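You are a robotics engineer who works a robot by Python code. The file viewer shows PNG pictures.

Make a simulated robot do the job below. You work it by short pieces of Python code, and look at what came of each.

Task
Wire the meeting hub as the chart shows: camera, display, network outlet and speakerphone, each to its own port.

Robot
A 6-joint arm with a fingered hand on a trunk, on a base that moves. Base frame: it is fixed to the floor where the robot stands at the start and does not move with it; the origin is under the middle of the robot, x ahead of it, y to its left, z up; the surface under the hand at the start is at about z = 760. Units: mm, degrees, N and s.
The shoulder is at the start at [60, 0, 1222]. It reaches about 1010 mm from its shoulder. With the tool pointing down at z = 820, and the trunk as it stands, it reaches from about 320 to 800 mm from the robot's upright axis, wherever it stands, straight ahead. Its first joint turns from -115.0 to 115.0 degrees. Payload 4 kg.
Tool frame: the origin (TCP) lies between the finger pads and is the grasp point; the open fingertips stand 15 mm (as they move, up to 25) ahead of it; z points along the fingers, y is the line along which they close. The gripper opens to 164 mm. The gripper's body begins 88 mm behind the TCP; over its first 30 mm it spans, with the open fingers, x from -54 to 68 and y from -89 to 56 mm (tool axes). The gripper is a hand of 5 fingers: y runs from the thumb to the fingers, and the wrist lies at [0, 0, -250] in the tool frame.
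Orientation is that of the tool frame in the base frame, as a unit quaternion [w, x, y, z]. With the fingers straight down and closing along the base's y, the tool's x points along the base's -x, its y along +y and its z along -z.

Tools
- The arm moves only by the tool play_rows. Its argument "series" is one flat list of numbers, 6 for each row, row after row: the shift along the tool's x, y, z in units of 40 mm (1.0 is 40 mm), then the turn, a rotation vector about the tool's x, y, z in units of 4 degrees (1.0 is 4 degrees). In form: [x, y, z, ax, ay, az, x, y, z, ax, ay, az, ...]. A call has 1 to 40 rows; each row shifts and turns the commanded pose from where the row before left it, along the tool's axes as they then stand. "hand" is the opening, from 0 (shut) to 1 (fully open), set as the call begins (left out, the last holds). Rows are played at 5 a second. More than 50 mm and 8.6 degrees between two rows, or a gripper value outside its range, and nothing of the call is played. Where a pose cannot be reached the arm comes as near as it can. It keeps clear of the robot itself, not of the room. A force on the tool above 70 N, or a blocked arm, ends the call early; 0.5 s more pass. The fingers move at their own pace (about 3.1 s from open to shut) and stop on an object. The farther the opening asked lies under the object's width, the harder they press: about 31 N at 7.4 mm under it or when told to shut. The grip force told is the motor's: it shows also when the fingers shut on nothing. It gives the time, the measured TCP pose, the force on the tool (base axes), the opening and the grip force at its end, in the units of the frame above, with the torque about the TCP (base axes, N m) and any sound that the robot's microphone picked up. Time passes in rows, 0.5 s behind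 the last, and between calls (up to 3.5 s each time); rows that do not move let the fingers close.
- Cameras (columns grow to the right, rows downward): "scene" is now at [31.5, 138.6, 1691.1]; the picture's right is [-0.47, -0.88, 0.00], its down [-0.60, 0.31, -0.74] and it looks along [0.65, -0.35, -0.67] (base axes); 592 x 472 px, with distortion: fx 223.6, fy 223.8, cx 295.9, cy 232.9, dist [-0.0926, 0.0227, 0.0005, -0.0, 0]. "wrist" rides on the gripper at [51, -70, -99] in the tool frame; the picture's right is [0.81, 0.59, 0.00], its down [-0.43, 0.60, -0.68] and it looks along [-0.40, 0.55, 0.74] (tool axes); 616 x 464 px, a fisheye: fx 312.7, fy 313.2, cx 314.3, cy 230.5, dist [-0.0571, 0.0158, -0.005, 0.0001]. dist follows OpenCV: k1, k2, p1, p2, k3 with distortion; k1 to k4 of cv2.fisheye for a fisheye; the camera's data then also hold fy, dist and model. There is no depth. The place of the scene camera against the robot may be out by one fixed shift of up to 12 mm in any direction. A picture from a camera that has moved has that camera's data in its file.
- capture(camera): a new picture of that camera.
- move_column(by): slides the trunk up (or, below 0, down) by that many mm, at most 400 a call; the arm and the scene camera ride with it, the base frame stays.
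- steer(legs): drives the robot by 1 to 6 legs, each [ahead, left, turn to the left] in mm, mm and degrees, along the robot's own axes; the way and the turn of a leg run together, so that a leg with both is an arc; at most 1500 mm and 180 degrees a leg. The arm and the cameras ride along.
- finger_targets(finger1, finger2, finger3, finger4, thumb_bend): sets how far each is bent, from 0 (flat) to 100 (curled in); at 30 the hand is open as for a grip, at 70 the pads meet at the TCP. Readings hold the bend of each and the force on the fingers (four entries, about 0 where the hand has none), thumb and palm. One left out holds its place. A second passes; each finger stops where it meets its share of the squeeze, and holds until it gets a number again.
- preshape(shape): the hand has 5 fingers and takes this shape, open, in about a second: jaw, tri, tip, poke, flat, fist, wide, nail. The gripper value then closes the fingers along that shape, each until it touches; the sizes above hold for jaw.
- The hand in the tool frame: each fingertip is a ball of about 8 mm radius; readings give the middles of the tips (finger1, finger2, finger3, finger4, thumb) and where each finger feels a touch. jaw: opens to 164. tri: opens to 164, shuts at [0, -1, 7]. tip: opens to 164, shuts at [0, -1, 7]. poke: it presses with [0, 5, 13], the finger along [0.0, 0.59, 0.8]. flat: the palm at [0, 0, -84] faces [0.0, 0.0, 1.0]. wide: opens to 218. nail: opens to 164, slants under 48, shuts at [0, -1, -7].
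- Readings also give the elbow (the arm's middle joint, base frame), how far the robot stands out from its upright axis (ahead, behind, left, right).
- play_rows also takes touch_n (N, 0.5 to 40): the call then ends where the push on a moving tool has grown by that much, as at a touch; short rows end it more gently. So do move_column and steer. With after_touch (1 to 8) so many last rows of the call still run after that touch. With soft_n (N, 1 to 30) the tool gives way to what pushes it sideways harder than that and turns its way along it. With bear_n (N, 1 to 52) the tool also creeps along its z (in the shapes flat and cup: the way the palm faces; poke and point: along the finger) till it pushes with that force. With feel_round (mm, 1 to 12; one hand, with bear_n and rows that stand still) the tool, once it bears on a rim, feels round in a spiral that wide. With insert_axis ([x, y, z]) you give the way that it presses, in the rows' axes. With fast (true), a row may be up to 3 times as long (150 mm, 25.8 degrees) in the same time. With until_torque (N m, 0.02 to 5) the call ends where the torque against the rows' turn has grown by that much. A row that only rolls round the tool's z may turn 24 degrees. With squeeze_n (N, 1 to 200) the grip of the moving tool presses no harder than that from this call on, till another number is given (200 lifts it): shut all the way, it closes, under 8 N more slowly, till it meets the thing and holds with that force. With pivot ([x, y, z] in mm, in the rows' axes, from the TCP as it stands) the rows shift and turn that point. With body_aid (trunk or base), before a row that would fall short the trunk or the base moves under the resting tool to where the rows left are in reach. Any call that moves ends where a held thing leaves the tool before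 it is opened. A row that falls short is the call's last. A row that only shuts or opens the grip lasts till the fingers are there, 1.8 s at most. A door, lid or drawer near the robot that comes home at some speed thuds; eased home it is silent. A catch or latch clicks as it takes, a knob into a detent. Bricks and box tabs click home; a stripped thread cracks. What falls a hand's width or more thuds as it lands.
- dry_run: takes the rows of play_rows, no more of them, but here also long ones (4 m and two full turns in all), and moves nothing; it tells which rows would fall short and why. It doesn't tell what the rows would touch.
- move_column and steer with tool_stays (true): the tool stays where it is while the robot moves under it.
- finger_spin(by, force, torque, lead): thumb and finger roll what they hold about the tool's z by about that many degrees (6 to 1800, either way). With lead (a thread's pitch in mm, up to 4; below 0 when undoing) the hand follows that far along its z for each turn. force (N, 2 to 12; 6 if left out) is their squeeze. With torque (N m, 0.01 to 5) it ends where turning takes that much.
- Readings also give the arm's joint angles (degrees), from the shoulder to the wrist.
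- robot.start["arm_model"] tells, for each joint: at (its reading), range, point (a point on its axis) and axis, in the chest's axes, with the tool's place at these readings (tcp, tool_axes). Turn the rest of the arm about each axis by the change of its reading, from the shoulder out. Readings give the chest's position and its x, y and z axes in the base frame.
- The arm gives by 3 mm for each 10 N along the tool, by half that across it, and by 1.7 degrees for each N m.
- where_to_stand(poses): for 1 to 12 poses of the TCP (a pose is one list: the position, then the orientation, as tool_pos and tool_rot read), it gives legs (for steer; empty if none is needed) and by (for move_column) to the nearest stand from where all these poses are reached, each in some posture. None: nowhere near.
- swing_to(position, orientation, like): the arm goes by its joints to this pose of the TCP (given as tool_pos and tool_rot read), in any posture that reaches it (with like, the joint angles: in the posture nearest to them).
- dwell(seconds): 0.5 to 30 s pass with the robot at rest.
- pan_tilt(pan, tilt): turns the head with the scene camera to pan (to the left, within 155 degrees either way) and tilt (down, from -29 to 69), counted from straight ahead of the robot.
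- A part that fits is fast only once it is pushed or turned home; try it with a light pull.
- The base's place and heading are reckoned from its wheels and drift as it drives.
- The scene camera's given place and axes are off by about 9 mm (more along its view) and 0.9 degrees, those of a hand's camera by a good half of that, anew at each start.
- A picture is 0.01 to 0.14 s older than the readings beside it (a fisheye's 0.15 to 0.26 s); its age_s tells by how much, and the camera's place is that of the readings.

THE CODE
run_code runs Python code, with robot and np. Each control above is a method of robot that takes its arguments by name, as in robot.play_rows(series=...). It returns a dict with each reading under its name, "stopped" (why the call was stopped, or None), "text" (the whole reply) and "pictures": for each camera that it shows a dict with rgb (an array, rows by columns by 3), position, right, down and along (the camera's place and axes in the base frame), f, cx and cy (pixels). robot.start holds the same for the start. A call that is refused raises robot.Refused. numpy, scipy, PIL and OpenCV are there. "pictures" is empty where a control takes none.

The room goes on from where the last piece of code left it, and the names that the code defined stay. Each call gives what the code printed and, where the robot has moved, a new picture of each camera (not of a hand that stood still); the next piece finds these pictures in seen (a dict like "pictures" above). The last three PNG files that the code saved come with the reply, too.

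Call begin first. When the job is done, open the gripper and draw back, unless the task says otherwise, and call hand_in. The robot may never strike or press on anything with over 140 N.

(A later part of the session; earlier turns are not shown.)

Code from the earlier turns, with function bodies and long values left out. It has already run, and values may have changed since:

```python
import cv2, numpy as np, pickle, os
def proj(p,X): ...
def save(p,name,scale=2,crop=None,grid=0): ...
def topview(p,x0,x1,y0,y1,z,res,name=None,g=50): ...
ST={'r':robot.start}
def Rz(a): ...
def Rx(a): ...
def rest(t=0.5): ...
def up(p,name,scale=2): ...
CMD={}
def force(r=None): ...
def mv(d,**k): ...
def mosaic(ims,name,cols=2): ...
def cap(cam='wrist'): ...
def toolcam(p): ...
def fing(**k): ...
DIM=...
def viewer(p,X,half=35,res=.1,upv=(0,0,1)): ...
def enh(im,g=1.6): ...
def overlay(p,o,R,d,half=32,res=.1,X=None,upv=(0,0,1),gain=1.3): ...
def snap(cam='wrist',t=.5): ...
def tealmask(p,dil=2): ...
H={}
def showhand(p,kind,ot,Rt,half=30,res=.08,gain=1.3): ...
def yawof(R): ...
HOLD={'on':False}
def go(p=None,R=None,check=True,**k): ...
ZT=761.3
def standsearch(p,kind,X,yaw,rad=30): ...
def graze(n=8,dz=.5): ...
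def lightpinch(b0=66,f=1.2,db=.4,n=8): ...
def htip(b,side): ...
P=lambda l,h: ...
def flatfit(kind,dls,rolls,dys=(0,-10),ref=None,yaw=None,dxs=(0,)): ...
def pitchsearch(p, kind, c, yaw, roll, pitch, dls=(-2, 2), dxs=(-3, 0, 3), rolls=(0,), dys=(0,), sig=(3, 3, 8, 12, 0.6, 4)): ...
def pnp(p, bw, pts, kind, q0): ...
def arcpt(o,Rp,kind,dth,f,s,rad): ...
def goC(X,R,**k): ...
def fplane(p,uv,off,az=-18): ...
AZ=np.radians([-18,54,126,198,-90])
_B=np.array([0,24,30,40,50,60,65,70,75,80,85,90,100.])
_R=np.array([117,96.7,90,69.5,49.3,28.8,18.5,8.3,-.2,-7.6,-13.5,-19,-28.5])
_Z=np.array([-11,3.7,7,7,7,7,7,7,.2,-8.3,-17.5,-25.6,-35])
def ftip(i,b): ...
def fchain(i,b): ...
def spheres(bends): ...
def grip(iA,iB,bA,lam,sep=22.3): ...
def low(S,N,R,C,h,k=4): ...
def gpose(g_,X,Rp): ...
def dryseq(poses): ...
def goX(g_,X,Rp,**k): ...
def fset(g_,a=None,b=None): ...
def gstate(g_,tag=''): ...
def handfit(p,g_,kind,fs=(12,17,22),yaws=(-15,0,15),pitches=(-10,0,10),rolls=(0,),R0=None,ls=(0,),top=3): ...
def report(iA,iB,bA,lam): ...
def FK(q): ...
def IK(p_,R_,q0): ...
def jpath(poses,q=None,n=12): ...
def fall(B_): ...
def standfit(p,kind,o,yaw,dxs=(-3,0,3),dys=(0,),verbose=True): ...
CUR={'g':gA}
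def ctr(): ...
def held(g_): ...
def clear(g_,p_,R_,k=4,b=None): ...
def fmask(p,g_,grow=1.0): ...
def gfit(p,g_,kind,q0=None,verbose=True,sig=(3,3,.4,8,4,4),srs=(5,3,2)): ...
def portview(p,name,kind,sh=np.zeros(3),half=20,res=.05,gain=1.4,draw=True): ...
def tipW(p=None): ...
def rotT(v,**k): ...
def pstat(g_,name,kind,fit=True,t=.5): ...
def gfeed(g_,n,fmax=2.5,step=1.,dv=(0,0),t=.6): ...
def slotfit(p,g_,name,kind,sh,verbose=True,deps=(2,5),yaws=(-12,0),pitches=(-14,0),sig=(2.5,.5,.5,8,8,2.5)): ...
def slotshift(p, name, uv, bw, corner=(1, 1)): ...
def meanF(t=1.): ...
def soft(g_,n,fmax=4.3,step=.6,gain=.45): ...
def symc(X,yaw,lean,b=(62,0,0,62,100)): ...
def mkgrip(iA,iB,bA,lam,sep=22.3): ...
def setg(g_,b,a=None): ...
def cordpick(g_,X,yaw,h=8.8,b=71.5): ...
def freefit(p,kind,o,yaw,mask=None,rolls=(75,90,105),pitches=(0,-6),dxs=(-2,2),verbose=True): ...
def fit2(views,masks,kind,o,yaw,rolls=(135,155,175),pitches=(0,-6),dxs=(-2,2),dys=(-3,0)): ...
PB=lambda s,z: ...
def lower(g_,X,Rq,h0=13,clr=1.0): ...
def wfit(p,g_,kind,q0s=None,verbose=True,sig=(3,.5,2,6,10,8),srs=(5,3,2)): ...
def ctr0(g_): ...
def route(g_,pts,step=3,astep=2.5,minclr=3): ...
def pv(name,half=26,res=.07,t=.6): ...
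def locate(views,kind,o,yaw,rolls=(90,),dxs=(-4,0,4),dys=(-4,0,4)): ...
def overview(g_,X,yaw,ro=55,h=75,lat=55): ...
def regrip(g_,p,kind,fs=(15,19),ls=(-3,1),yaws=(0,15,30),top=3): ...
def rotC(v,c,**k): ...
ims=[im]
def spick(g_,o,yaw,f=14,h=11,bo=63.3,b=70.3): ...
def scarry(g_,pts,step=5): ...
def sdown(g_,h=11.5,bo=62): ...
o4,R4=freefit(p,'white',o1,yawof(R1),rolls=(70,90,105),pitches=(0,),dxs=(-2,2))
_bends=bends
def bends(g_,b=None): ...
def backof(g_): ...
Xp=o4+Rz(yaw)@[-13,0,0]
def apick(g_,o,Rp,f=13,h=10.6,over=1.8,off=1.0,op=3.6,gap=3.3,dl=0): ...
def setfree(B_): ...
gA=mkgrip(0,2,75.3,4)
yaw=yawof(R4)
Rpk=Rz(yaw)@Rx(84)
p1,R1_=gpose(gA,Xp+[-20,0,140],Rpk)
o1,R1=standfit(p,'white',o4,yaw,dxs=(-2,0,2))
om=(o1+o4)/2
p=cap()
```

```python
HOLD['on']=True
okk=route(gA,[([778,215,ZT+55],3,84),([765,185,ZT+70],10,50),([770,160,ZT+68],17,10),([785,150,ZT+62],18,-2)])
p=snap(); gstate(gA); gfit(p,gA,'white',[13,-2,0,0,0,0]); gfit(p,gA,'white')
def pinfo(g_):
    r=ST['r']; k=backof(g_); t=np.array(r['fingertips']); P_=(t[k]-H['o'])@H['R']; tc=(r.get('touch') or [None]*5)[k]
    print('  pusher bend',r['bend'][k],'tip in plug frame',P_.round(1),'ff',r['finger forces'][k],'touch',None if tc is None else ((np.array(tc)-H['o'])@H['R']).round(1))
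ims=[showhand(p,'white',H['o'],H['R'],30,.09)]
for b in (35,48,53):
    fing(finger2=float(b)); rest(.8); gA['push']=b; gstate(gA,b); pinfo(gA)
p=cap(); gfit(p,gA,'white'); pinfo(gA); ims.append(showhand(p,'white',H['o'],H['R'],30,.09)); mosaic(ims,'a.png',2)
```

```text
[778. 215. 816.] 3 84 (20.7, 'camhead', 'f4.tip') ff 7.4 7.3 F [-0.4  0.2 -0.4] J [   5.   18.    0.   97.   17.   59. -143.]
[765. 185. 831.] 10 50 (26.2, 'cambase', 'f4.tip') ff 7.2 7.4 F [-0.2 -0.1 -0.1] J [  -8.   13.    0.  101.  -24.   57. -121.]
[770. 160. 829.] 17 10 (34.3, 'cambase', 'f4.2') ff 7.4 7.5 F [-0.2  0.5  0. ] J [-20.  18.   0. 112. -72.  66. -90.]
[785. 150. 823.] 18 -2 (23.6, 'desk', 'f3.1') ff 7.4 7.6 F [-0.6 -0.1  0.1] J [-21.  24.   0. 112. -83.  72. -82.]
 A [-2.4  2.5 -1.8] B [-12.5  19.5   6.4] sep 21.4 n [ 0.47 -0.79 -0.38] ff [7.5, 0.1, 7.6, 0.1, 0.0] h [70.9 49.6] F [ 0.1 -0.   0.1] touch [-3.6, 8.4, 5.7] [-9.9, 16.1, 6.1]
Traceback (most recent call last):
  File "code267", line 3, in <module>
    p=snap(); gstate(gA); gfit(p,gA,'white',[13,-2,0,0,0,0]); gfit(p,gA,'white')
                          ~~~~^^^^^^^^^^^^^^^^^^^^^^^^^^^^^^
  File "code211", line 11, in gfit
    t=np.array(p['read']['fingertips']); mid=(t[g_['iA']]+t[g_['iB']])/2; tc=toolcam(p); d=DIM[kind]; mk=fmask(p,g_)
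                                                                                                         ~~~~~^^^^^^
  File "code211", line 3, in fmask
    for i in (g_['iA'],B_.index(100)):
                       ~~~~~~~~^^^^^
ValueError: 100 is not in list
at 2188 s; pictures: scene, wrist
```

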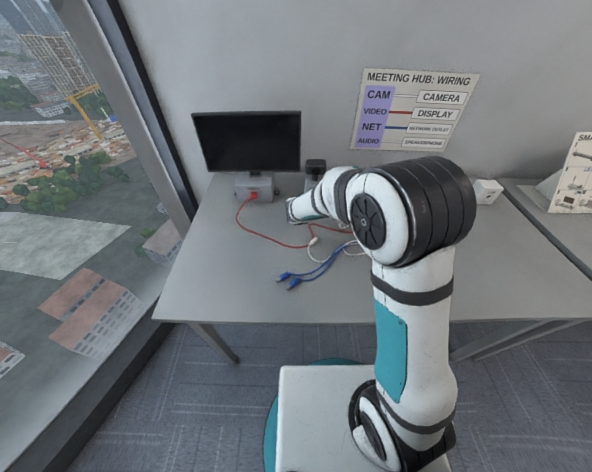

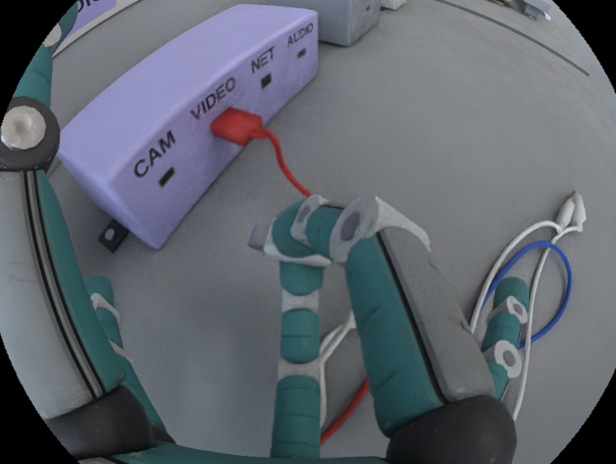

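```python
import time, inspect
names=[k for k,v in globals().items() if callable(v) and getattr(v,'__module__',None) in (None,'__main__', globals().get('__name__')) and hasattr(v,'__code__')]
print(len(names))
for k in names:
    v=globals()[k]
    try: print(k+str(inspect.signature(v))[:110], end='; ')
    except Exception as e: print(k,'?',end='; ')
print()
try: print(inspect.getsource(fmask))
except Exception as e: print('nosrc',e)
```

```text
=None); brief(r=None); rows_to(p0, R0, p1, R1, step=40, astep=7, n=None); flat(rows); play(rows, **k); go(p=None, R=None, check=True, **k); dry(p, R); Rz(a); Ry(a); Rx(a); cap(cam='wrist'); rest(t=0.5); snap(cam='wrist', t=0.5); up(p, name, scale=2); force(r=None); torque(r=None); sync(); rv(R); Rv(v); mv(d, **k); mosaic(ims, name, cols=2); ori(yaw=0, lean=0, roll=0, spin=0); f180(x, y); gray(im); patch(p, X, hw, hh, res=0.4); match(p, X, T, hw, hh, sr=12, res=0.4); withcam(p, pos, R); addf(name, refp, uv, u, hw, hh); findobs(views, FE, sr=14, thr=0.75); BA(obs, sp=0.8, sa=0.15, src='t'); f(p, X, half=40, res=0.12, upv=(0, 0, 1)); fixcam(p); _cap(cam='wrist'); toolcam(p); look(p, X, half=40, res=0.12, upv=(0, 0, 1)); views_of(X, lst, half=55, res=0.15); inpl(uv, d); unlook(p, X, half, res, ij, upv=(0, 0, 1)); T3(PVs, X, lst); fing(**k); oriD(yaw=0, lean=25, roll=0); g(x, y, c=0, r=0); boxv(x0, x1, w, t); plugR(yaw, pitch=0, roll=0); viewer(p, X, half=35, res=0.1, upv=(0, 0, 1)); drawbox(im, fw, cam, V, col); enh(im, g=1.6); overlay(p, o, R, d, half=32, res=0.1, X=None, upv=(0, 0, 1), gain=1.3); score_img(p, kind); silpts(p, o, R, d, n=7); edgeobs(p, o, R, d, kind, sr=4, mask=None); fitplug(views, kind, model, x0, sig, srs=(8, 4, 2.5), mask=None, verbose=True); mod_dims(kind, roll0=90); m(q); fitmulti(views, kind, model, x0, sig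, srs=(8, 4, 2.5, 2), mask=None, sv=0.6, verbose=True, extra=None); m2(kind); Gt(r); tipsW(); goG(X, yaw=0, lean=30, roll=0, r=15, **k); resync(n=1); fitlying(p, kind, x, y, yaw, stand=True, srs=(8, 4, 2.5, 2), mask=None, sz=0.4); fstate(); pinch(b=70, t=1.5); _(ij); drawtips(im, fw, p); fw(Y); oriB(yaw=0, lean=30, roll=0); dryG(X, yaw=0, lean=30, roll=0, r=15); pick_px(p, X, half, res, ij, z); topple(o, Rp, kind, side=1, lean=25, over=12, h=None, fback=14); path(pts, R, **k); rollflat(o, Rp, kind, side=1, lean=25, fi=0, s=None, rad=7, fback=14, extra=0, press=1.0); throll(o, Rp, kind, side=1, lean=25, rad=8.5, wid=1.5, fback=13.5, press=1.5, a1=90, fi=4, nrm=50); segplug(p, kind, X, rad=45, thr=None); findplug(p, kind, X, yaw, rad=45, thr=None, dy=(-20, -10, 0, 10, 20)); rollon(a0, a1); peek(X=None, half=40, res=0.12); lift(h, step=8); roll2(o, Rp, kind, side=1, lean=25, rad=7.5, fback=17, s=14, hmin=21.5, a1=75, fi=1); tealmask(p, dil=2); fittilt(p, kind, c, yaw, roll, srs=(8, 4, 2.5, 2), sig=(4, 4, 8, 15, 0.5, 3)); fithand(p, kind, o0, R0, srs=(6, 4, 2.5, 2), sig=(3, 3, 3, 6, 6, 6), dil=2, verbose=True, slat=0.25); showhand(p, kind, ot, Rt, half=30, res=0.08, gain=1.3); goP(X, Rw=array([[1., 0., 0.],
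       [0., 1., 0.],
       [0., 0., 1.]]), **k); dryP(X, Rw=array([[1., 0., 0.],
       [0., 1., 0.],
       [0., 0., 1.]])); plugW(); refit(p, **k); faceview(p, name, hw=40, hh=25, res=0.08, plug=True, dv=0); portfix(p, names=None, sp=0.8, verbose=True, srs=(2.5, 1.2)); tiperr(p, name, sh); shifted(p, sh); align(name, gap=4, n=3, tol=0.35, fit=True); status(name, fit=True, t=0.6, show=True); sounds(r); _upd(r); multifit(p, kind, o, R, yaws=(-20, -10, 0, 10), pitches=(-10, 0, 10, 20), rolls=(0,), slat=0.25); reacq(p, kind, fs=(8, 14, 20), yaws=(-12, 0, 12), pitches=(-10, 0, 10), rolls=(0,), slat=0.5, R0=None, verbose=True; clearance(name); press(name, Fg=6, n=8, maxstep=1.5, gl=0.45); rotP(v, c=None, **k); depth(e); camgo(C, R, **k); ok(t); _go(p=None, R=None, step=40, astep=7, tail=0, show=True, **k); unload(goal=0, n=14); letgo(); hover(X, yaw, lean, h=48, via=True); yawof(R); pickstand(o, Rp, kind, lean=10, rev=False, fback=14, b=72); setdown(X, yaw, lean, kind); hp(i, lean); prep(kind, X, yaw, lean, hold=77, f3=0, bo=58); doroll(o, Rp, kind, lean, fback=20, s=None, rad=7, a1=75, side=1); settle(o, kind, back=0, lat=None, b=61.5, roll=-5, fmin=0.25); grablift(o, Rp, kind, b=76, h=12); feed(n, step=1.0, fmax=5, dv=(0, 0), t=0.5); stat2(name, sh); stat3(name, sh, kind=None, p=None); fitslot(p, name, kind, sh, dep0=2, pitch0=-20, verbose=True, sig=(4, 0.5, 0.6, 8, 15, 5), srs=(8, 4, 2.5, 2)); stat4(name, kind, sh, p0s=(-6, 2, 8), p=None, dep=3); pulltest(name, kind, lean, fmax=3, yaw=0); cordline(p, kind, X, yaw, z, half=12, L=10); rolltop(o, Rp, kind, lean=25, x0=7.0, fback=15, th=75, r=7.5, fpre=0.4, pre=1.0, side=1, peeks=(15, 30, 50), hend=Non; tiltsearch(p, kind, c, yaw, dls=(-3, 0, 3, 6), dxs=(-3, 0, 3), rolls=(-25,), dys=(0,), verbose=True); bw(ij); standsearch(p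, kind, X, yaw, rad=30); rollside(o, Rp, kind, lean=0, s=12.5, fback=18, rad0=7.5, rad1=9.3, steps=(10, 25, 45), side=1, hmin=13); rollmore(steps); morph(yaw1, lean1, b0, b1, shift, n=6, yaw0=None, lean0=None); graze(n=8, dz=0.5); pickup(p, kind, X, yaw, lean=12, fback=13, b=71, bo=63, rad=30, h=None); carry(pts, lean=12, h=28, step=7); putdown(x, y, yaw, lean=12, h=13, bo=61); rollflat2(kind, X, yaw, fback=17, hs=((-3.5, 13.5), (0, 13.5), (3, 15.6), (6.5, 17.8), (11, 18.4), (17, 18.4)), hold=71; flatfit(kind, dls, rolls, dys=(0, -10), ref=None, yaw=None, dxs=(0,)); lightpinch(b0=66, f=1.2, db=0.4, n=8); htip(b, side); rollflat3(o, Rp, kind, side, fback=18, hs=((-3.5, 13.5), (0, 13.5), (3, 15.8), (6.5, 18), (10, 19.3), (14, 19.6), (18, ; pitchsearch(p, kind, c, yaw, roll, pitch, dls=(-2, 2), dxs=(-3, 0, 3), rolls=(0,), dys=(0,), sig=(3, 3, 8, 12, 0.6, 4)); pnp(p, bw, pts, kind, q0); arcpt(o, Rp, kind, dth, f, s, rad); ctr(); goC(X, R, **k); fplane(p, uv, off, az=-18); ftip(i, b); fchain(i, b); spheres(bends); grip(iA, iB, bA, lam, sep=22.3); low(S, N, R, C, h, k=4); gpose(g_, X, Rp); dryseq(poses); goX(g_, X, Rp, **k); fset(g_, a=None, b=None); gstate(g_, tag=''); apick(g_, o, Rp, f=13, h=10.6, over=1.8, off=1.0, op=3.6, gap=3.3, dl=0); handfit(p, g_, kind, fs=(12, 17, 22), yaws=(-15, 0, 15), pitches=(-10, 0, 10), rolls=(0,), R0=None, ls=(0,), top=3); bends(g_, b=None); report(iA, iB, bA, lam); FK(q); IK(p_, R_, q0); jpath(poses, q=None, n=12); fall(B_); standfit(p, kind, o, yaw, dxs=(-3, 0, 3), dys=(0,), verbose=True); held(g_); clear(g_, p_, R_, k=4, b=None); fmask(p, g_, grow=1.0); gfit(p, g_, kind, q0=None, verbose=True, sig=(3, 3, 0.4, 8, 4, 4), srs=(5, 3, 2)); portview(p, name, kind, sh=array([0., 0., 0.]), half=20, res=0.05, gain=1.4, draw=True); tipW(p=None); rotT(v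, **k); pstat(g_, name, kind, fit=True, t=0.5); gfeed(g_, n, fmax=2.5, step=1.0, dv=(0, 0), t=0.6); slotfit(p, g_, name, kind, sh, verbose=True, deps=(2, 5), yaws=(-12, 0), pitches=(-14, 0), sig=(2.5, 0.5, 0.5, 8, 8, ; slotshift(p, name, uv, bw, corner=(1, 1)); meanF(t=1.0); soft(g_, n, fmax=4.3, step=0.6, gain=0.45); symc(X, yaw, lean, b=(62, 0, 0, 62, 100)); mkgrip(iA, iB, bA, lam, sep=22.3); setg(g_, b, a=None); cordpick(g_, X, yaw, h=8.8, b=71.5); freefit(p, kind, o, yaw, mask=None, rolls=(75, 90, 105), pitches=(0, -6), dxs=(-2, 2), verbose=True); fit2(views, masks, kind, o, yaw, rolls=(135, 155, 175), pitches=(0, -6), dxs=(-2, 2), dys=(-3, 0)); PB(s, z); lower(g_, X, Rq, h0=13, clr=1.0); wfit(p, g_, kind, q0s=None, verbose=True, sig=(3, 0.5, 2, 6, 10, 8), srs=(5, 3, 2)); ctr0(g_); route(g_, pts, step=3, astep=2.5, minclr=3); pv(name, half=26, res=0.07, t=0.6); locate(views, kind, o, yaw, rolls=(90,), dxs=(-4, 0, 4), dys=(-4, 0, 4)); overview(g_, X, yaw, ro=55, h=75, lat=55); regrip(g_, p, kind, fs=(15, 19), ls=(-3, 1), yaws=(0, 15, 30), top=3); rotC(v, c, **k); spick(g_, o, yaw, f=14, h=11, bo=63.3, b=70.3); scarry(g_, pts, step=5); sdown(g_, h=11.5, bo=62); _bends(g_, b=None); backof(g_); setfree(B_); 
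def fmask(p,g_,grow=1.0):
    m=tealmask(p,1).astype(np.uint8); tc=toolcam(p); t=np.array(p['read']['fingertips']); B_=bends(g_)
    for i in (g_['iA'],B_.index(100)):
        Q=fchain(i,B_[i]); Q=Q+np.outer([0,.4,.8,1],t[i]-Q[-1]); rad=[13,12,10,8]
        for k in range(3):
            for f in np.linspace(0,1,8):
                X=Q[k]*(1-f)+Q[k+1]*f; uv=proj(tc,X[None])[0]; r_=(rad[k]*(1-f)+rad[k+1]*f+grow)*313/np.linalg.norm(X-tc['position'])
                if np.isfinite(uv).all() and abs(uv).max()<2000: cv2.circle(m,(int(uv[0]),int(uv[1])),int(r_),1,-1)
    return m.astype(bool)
at 2188 s; pictures: none, as the robot has not moved
```

```python
def fmask(p,g_,grow=1.0):
    m=tealmask(p,1).astype(np.uint8); tc=toolcam(p); t=np.array(p['read']['fingertips']); B_=list(p['read']['bend'])
    idx=[g_['iA']]+[i for i in range(5) if i not in (g_['iA'],g_['iB']) and B_[i]>40]
    for i in idx:
        Q=fchain(i,B_[i]); Q=Q+np.outer([0,.4,.8,1],t[i]-Q[-1]); rad=[13,12,10,8]
        for k in range(3):
            for f in np.linspace(0,1,8):
                X=Q[k]*(1-f)+Q[k+1]*f; uv=proj(tc,X[None])[0]; r_=(rad[k]*(1-f)+rad[k+1]*f+grow)*313/np.linalg.norm(X-tc['position'])
                if np.isfinite(uv).all() and abs(uv).max()<2000: cv2.circle(m,(int(uv[0]),int(uv[1])),int(r_),1,-1)
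    return m.astype(bool)
def pinfo(g_,tag=''):
    r=ST['r']; t=np.array(r['fingertips']); k=backof(g_); P=lambda i:((t[i]-H['o'])@H['R']).round(1)
    print(tag,'pusher',P(k),'A',P(g_['iA']),'B',P(g_['iB']),'bend',np.round(r['bend'],1),'ff',r['finger forces'],'F',force().round(1))
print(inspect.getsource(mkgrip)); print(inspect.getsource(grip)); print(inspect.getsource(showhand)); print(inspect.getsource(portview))
print(_B,_R,_Z,np.degrees(AZ)); print(DIM); print(gA)
p=snap(t=.5); gstate(gA); gfit(p,gA,'white'); pinfo(gA)
for b in (45,50,53,56,58,60,62,64,66,68): print(b,((ftip(1,b)-H['o'])@H['R']).round(1))
save(mosaic([p['rgb']],'a.png',1) if False else p['rgb'],'a.png') if False else None
up(p,'a.png',2)
```

```text
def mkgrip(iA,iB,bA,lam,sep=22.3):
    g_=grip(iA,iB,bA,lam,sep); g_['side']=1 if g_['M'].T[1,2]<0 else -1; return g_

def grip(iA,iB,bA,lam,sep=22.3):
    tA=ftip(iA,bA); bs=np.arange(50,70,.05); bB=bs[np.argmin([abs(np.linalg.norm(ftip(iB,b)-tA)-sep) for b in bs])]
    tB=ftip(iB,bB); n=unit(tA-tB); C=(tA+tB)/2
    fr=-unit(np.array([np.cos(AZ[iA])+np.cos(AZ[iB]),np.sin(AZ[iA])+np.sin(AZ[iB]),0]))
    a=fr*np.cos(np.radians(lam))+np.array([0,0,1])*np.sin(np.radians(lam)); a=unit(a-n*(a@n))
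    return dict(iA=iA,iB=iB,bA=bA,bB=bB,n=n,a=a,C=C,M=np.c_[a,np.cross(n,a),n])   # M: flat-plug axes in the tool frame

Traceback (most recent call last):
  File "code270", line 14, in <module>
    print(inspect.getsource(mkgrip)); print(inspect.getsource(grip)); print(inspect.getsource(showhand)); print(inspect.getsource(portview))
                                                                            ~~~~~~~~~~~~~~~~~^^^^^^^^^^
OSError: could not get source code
at 2188 s; pictures: none, as the robot has not moved
```

```python
print(_B,_R,_Z,np.degrees(AZ)); print(DIM); print(gA)
p=snap(t=.5); gstate(gA); gfit(p,gA,'white'); pinfo(gA)
for b in (45,50,53,56,58,60,62,64,66,68): print(b,((ftip(1,b)-H['o'])@H['R']).round(1))
up(p,'a.png',2)
im=showhand(p,'white',H['o'],H['R']); print(type(im))
if im is not None: mosaic([im],'b.png',1)
```

```text
[  0.  24.  30.  40.  50.  60.  65.  70.  75.  80.  85.  90. 100.] [117.   96.7  90.   69.5  49.3  28.8  18.5   8.3  -0.2  -7.6 -13.5 -17.  -22.5] [-11.    3.7   7.    7.    7.    7.    7.    7.    0.2  -8.3 -17.5 -27.  -45. ] [-18.  54. 126. 198. -90.]
{'red': {'L': 27.9, 'W': 20.4, 'T': 10.85, 'tl': 9.3, 'tw': 14, 'tt': 4.5, 'bl': 8, 'br': 3}, 'white': {'L': 28, 'W': 15.1, 'T': 8.7, 'tl': 9, 'tw': 12, 'tt': 4.5, 'bl': 8, 'br': 3}, 'blue': {'L': 27.6, 'W': 13.8, 'T': 11.7, 'tl': 12.7, 'tw': 11.7, 'tt': 8, 'bl': 8, 'br': 3}}
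{'iA': 0, 'iB': 2, 'bA': 75.3, 'bB': np.float64(63.49999999999923), 'n': array([ 0.54, -0.77, -0.33]), 'a': array([-0.77, -0.61,  0.17]), 'C': array([-6.65,  8.83,  3.35]), 'M': array([[-0.77, -0.33,  0.54],
       [-0.61,  0.16, -0.77],
       [ 0.17, -0.93, -0.33]]), 'side': 1, 'push': 0, 'b': np.float64(65.39999999999924), 'Rpk': array([[ 1.  , -0.  ,  0.04],
       [ 0.04,  0.1 , -0.99],
       [ 0.  ,  0.99,  0.1 ]]), 'X': array([781.96, 224.15, 761.3 ])}
 A [-2.4  2.5 -1.8] B [-11.4  20.8   7. ] sep 22.2 n [ 0.41 -0.82 -0.4 ] ff [7.4, 0.0, 7.7, 0.0, 0.0] h [70.9 49. ] F [-0.2  0.2  0.1] touch [-3.8, 8.3, 6.1] [-8.8, 16.0, 6.5]
q [13.3 -1.6 -0.  -4.1 -6.  -5.4] n 14 world ypr [14.1 -5.9 -7.3]
 pusher [-126.8   -5.    -6.7] A [-10.9   1.8  10.8] B [-15.8   1.4 -10.8] bend [76.  0. 62.  0.  7.] ff [7.4, 0.0, 7.7, 0.0, 0.0, 0.0] F [-0.2  0.2  0.1]
45 [-66.6 -14.1  -2.9]
50 [-56.8 -13.   -0.7]
53 [-50.9 -12.3   0.7]
56 [-44.9 -11.6   2. ]
58 [-40.9 -11.1   2.9]
60 [-36.9 -10.7   3.8]
62 [-33.  -10.2   4.7]
64 [-29.   -9.7   5.6]
66 [-25.   -9.3   6.5]
68 [-21.   -8.8   7.4]
<class 'numpy.ndarray'>
at 2189 s; pictures: scene, wrist, a.png, b.png
```

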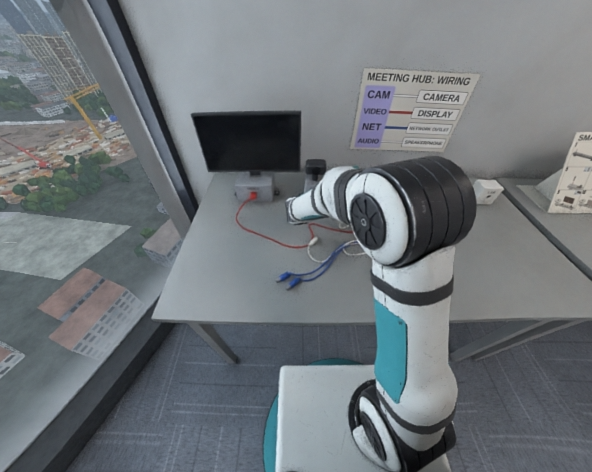

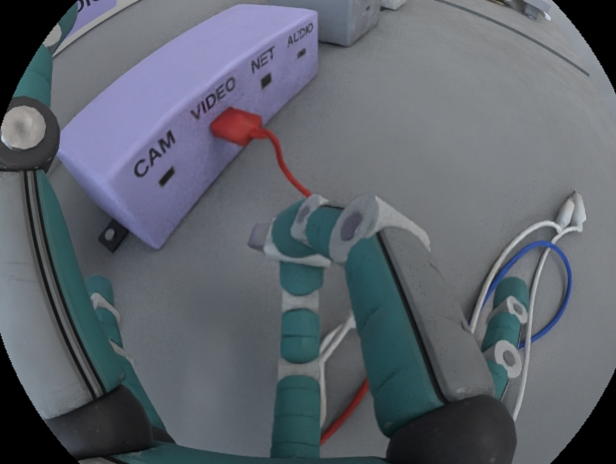

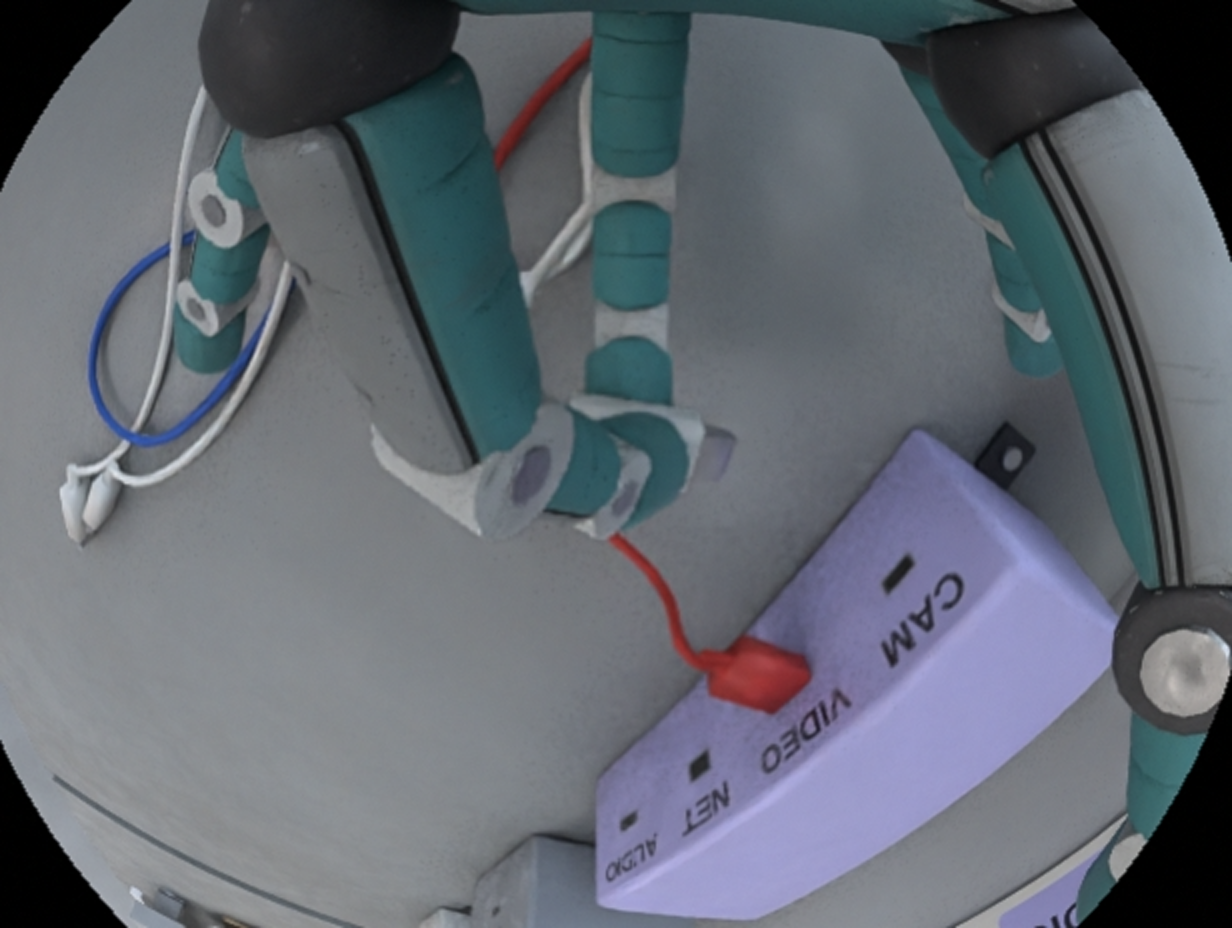

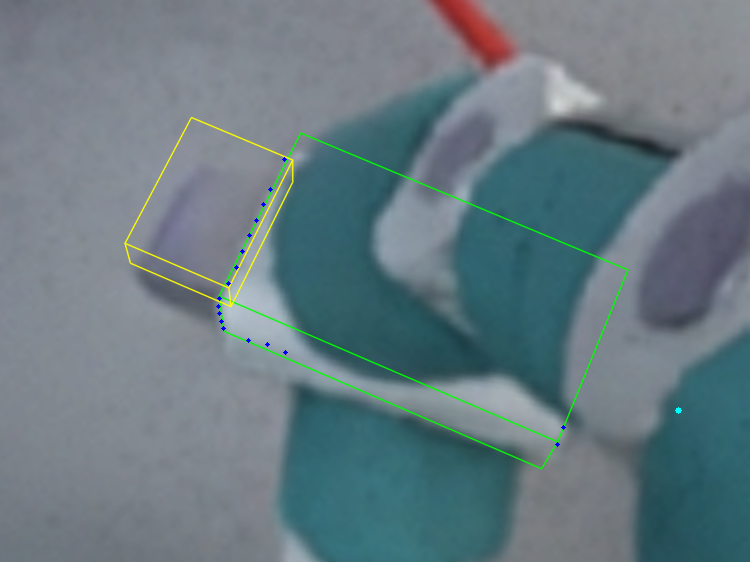

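```python
for b in (30,45,52):
    fing(finger2=float(b)); rest(.6); pinfo(gA,str(b)); print('   ',ST['r']['fingertips'],ST['r'].get('touch'))
    if not held(gA) or ST['r']['finger forces'][1]>.5: break
gA['push']=52
p=snap(t=.5); gstate(gA); gfit(p,gA,'white'); pinfo(gA)
up(p,'a.png',2); mosaic([showhand(p,'white',H['o'],H['R'])],'b.png',1)
print(((fchain(1,58)-H['o'])@H['R']).round(1))
```

```text
30 pusher [-96.4 -17.7  -9. ] A [-14.5   9.    6.1] B [-21.2   1.1 -17.3] bend [79. 30. 59.  0.  7.] ff [2.9, 0.0, 3.0, 0.0, 0.1, 0.0] F [ 0.3 -0.1  0.1]
    [[-5.9, 9.6, -6.8], [53.4, 72.5, 6.8], [-11.3, 29.0, 9.0], [-111.5, -36.2, -9.7], [0.0, -118.7, -13.0]] [[-8.1, 16.1, 1.7], None, [-10.4, 22.8, 6.6], None, None]
45 pusher [-66.4 -13.9  -2.3] A [-10.2  -4.   13.8] B [-12.7  -0.8  -8. ] bend [74. 45. 64.  0.  7.] ff [1.9, 0.0, 2.0, 0.0, 0.0, 0.0] F [0.3 0.1 0. ]
    [[1.4, -1.1, 2.1], [35.0, 47.5, 6.6], [-10.9, 16.3, 8.3], [-111.5, -36.2, -9.7], [0.0, -118.7, -13.0]] [[-3.8, 4.3, 2.6], None, [-6.0, 13.2, 5.7], None, None]
52 pusher [-53.3 -11.   -0.2] A [-14.    0.6   9.2] B [-7.5 -0.2 -8.8] bend [75. 52. 63.  0.  7.] ff [4.2, 0.0, 4.0, 0.0, 0.1, 0.0] F [-0.1 -0.1 -0.1]
    [[-0.7, 5.6, -0.6], [26.0, 37.5, 5.8], [-15.2, 13.3, 9.2], [-111.5, -36.2, -9.7], [0.0, -118.7, -13.0]] [[-4.0, 8.2, 3.1], None, [-9.7, 13.0, 6.1], None, None]
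 A [-0.7  5.6 -0.6] B [-15.2  13.3   9.2] sep 19.1 n [ 0.76 -0.4  -0.51] ff [4.3, 0.1, 3.9, 0.0, 0.1] h [69.  52.1] F [-0.2 -0.2  0.1] touch [-4.6, 7.8, 3.2] [-9.7, 12.9, 5.9]
q [13.3 -0.2 -0.  -5.9 -3.2 -2.6] n 1 world ypr [12.3 -3.1 -4.6]
 pusher [-55.5 -12.3  -2. ] A [-17.    0.9   8.8] B [-9.6 -0.5 -8.8] bend [75. 52. 63.  0.  7.] ff [4.3, 0.1, 3.9, 0.0, 0.1, 0.1] F [-0.2 -0.2  0.1]
[[-83.   70.1  33.6]
 [-82.1  26.9  12.8]
 [-63.1   0.2   3.6]
 [-43.3 -11.9   1.7]]
at 2195 s; pictures: scene, wrist, a.png, b.png
```

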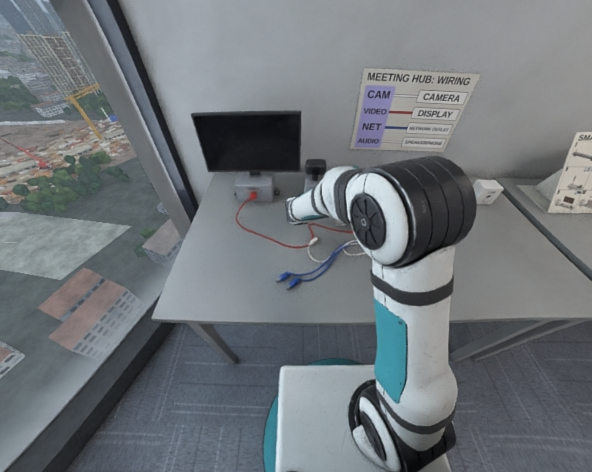

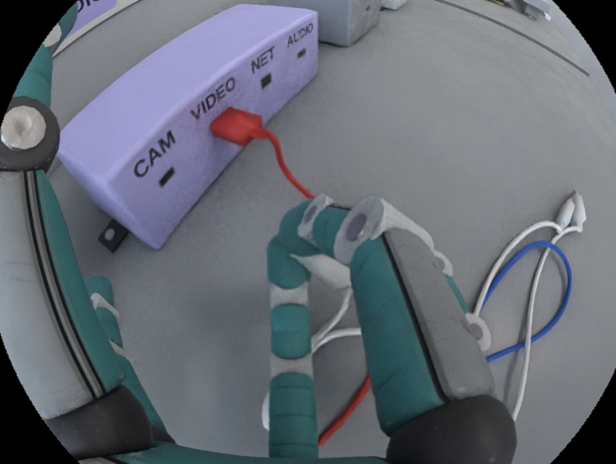

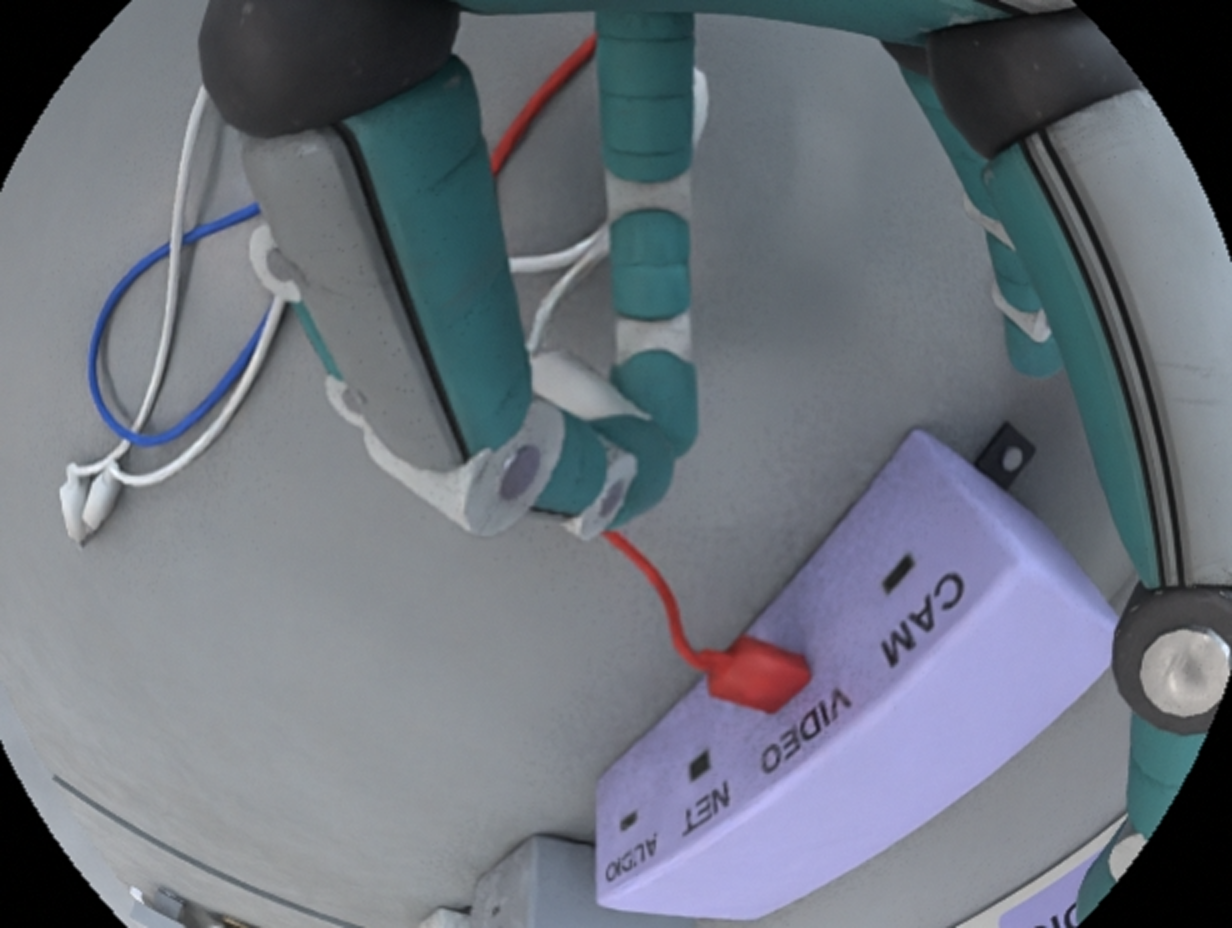

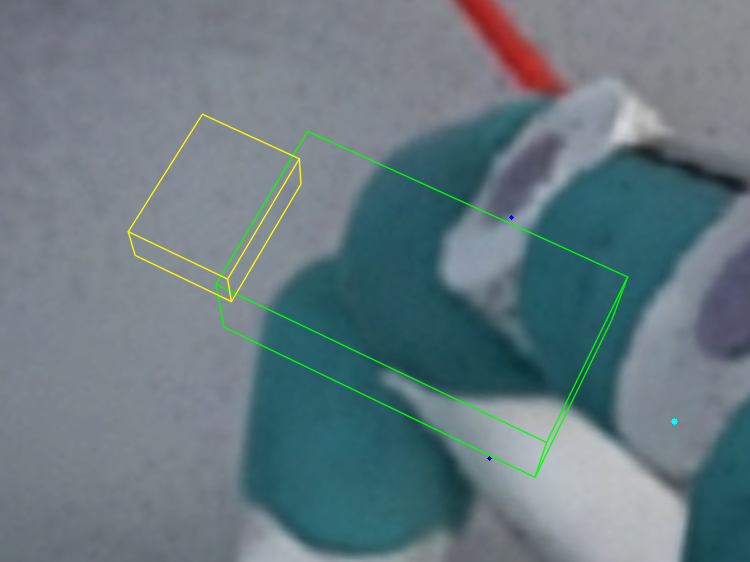

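```python
gA['push']=52
for X in ([775,190,ZT+62],[770,205,ZT+46]):
    print(clear(gA,*gpose(gA,X,Rz(18)@Rx(-2)),k=3))
    goX(gA,X,Rz(18)@Rx(-2),step=4); rest(.5); gstate(gA)
r=fing(finger2=52.); gstate(gA,'same'); print(r['text'][-900:])
for i in range(3): rest(.5); gstate(gA)
r=fing(finger4=3.); gstate(gA,'f4')
for i in range(3): rest(.5); gstate(gA)
```

```text
[(13.1, 'cambase', 'f4.tip'), (23.6, 'desk', 'f3.1'), (42.8, 'neck', 'f4.tip')]
 A [-0.7  5.6 -0.6] B [-15.2  13.3   9.2] sep 19.1 n [ 0.76 -0.4  -0.51] ff [4.4, 0.0, 3.9, 0.1, 0.0] h [68.6 51.7] F [0.2 0.1 0.1] touch [-4.2, 8.1, 4.1] [-10.6, 13.0, 5.4]
[(7.6, 'desk', 'f3.1'), (17.2, 'cambase', 'f4.tip'), (40.8, 'neck', 'f4.tip')]
 A [-0.7  5.6 -0.6] B [-14.7  15.1   8.7] sep 19.3 n [ 0.73 -0.49 -0.48] ff [4.8, 0.0, 3.7, 0.0, 0.0] h [52.3 34.4] F [ 0.1 -0.4  0.4] touch [-2.8, 8.7, 2.9] [-9.6, 13.1, 6.2]
same A [-0.7  5.6 -0.6] B [-15.7  14.2   9.1] sep 19.8 n [ 0.76 -0.43 -0.49] ff [4.7, 0.0, 3.7, 0.0, 0.0] h [52.3 34.5] F [ 0.1 -0.2  0.4] touch [-2.6, 8.9, 3.0] [-9.7, 13.4, 6.6]
time_s: 2200.8
tool_pos: [796.9, 27.9, 818.2]
tool_rot: [-0.102, -0.345, 0.726, -0.586]
ft_force: [-0.5, 0.1, 0.0]
mean force: [0.02, -0.26, 0.42]
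wrist_torque: [0.01, -0.02, -0.03]
grip_width: 109.4
gripper_force: 4.3
shape: fingers
bend: [75.0, 52.0, 63.0, 0.0, 7.0]
finger forces: [4.7, 0.0, 3.7, 0.0, 0.0, 0.0]
fingertips: [[-0.7, 5.6, -0.6], [26.0, 37.5, 5.8], [-15.7, 14.2, 9.1], [-111.5, -36.2, -9.7], [0.0, -118.7, -13.0]]
touch: [[-2.6, 8.9, 3.0], -, [-9.7, 13.4, 6.6], -, -]
joint angles: [-27.0, 26.4, 0.0, 110.6, -79.3, 76.6, -79.7]
elbow: [437.4, 185.1, 1160.1]
trunk travel left (down, up): [-392.0, 598.0]
robot x, y, heading: [191.3, 157.0, -13.0]
stands out: [719.0, 336.0, 311.0, 308.0]
chest position: [192.5, 152.1, 863.3]
chest axes: [[0.9741, -0.2261, -0.0013], [0.2261, 0.9741, -0.0015], [0.0017, 0.0012, 1.0]]
head pan, tilt: [-0.1, 48.0]
 A [-0.7  5.6 -0.6] B [-15.7  14.2   9.1] sep 19.8 n [ 0.76 -0.43 -0.49] ff [4.8, 0.0, 3.7, 0.0, 0.0] h [52.3 34.5] F [-0.  -0.4  0.3] touch [-2.9, 8.9, 2.7] [-9.8, 13.1, 6.1]
 A [-0.7  5.6 -0.6] B [-15.7  14.2   9.1] sep 19.8 n [ 0.76 -0.43 -0.49] ff [4.7, 0.0, 3.8, 0.1, 0.1] h [52.3 34.5] F [0.2 0.  0.1] touch [-3.4, 9.6, 2.6] [-9.7, 12.7, 6.4]
 A [-0.7  5.6 -0.6] B [-15.7  14.2   9.1] sep 19.8 n [ 0.76 -0.43 -0.49] ff [4.8, 0.0, 3.7, 0.0, 0.0] h [52.3 34.5] F [-0.3 -0.4 -0. ] touch [-4.2, 9.1, 3.0] [-10.0, 12.5, 6.0]
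f4 A [-1.  -0.5  0.1] B [-11.3   8.    4.8] sep 14.2 n [ 0.73 -0.6  -0.33] ff [0.0, 0.1, 0.1, 0.1, 0.0] h [56.7 43. ] F [ 0.1 -0.   0. ] touch None None
 A [-0.6 -0.4  0.7] B [-11.3   8.    4.8] sep 14.2 n [ 0.75 -0.59 -0.29] ff [0.0, 0.0, 0.0, 0.0, 0.1] h [56.7 43. ] F [-0.2 -0.  -0.6] touch None None
 A [-0.6 -0.4  0.7] B [-11.3   8.    4.8] sep 14.2 n [ 0.75 -0.59 -0.29] ff [0.0, 0.0, 0.1, 0.1, 0.0] h [56.7 43. ] F [ 0.1 -0.3 -0.1] touch None None
 A [-0.6 -0.4  0.7] B [-11.3   8.    4.8] sep 14.2 n [ 0.75 -0.59 -0.29] ff [0.0, 0.0, 0.0, 0.0, 0.0] h [56.7 43. ] F [-0.  -0.   0.1] touch None None
at 2205 s; pictures: scene, wrist
```

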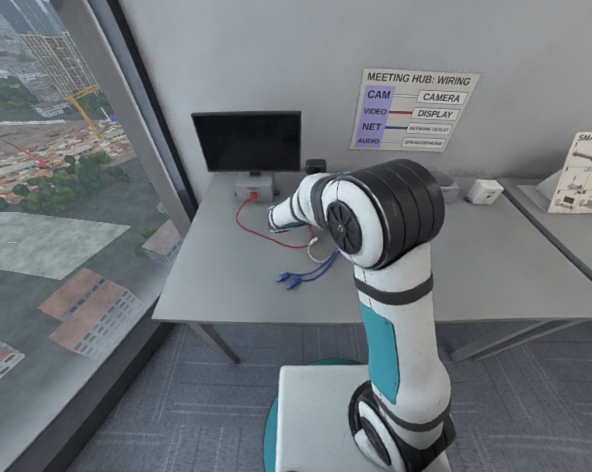

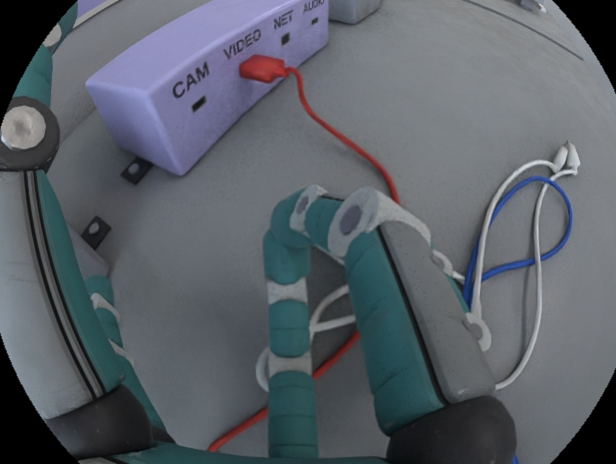

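```python
HOLD['on']=False
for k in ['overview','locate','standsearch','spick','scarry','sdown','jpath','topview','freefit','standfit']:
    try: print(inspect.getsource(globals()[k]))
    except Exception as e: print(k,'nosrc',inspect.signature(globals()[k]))
print(clear(gA,*gpose(gA,[760,205,ZT+80],Rz(18)@Rx(20)),k=3))
goX(gA,[760,205,ZT+80],Rz(18)@Rx(20),step=10,astep=4)
goX(gA,[740,205,ZT+110],Rz(0)@Rx(80),step=10,astep=5); print(ST['r']['joint angles'])
```

```text
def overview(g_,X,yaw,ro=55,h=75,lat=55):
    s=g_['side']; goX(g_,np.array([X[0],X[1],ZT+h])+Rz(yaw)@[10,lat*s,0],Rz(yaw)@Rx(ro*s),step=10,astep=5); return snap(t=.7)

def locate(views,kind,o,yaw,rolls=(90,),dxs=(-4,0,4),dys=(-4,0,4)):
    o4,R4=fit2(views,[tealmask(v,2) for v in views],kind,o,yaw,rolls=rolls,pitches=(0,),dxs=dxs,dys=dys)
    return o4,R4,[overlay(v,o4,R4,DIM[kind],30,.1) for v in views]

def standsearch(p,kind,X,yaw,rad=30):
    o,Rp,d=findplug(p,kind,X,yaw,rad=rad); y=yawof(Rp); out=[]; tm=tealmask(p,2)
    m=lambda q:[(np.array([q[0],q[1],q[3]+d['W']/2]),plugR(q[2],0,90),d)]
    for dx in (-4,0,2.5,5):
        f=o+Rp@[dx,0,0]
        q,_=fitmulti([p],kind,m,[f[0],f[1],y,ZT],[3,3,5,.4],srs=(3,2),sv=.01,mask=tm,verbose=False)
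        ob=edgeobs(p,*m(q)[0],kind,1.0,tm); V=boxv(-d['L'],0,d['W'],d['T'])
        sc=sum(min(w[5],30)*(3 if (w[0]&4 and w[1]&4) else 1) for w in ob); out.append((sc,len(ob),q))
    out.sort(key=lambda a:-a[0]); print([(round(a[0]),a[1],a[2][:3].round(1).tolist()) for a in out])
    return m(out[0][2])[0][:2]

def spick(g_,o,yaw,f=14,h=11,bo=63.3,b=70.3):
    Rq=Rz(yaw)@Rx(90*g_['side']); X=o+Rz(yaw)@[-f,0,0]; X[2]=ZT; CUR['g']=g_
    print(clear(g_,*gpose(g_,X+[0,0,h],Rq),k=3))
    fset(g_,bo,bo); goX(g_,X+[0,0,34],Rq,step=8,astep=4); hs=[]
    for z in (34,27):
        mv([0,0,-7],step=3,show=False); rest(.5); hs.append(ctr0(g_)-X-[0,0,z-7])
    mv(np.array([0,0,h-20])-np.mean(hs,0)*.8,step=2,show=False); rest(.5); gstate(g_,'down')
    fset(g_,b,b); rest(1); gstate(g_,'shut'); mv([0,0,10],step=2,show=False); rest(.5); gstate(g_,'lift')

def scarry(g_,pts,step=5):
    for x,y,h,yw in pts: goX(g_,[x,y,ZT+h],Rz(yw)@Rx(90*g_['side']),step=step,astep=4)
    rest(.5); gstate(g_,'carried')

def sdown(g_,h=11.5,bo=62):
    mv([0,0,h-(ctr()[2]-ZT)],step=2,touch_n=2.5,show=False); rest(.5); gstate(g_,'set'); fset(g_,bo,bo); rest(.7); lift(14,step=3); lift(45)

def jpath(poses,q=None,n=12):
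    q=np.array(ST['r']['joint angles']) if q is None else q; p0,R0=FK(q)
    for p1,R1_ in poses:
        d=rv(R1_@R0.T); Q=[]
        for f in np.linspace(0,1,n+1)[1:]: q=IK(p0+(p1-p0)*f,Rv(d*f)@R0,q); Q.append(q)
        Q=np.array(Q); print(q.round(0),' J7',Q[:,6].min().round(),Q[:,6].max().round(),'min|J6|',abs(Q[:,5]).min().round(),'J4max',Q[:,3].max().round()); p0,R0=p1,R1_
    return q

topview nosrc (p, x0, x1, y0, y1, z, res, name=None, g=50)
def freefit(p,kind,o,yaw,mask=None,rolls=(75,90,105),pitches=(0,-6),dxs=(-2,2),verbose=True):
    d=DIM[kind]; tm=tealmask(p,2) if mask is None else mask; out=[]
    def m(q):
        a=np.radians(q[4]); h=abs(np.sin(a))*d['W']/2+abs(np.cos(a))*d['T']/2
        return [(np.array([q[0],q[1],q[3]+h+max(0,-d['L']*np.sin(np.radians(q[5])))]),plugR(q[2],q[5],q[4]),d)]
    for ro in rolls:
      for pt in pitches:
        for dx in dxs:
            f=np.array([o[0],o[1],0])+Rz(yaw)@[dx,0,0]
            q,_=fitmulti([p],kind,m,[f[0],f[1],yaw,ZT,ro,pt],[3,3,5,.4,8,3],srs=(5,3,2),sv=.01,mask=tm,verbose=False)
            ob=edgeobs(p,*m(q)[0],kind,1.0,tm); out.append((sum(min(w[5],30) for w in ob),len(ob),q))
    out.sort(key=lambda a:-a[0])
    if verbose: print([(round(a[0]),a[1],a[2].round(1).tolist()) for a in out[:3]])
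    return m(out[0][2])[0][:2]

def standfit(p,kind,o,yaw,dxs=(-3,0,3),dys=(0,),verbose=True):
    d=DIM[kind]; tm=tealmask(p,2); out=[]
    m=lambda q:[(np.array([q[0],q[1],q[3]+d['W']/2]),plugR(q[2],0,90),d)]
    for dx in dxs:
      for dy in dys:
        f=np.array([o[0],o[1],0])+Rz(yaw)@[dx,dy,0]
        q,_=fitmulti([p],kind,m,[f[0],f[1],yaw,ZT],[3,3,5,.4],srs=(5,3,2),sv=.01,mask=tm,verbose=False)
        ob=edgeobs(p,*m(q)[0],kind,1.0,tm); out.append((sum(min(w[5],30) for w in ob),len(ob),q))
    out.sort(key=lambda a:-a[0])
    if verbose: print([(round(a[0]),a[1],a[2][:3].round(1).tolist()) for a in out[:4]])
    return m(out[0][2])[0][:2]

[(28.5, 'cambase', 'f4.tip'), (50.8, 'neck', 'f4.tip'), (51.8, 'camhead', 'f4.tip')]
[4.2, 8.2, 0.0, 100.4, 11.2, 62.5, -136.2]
at 2210 s; pictures: scene, wrist
```

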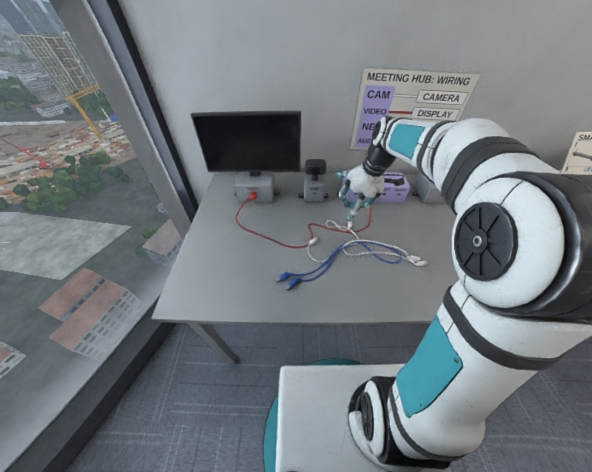

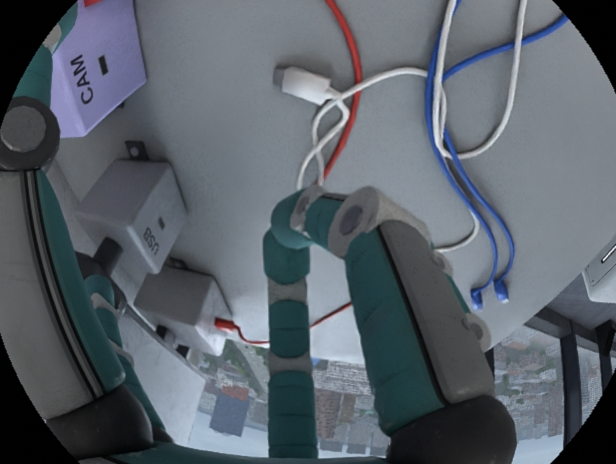

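```python
p=snap(t=.5)
r_=topview(p,640,880,100,360,ZT+5,.3,'a.png',20)
```

```text
at 2210 s; pictures: scene, wrist, a.png
```

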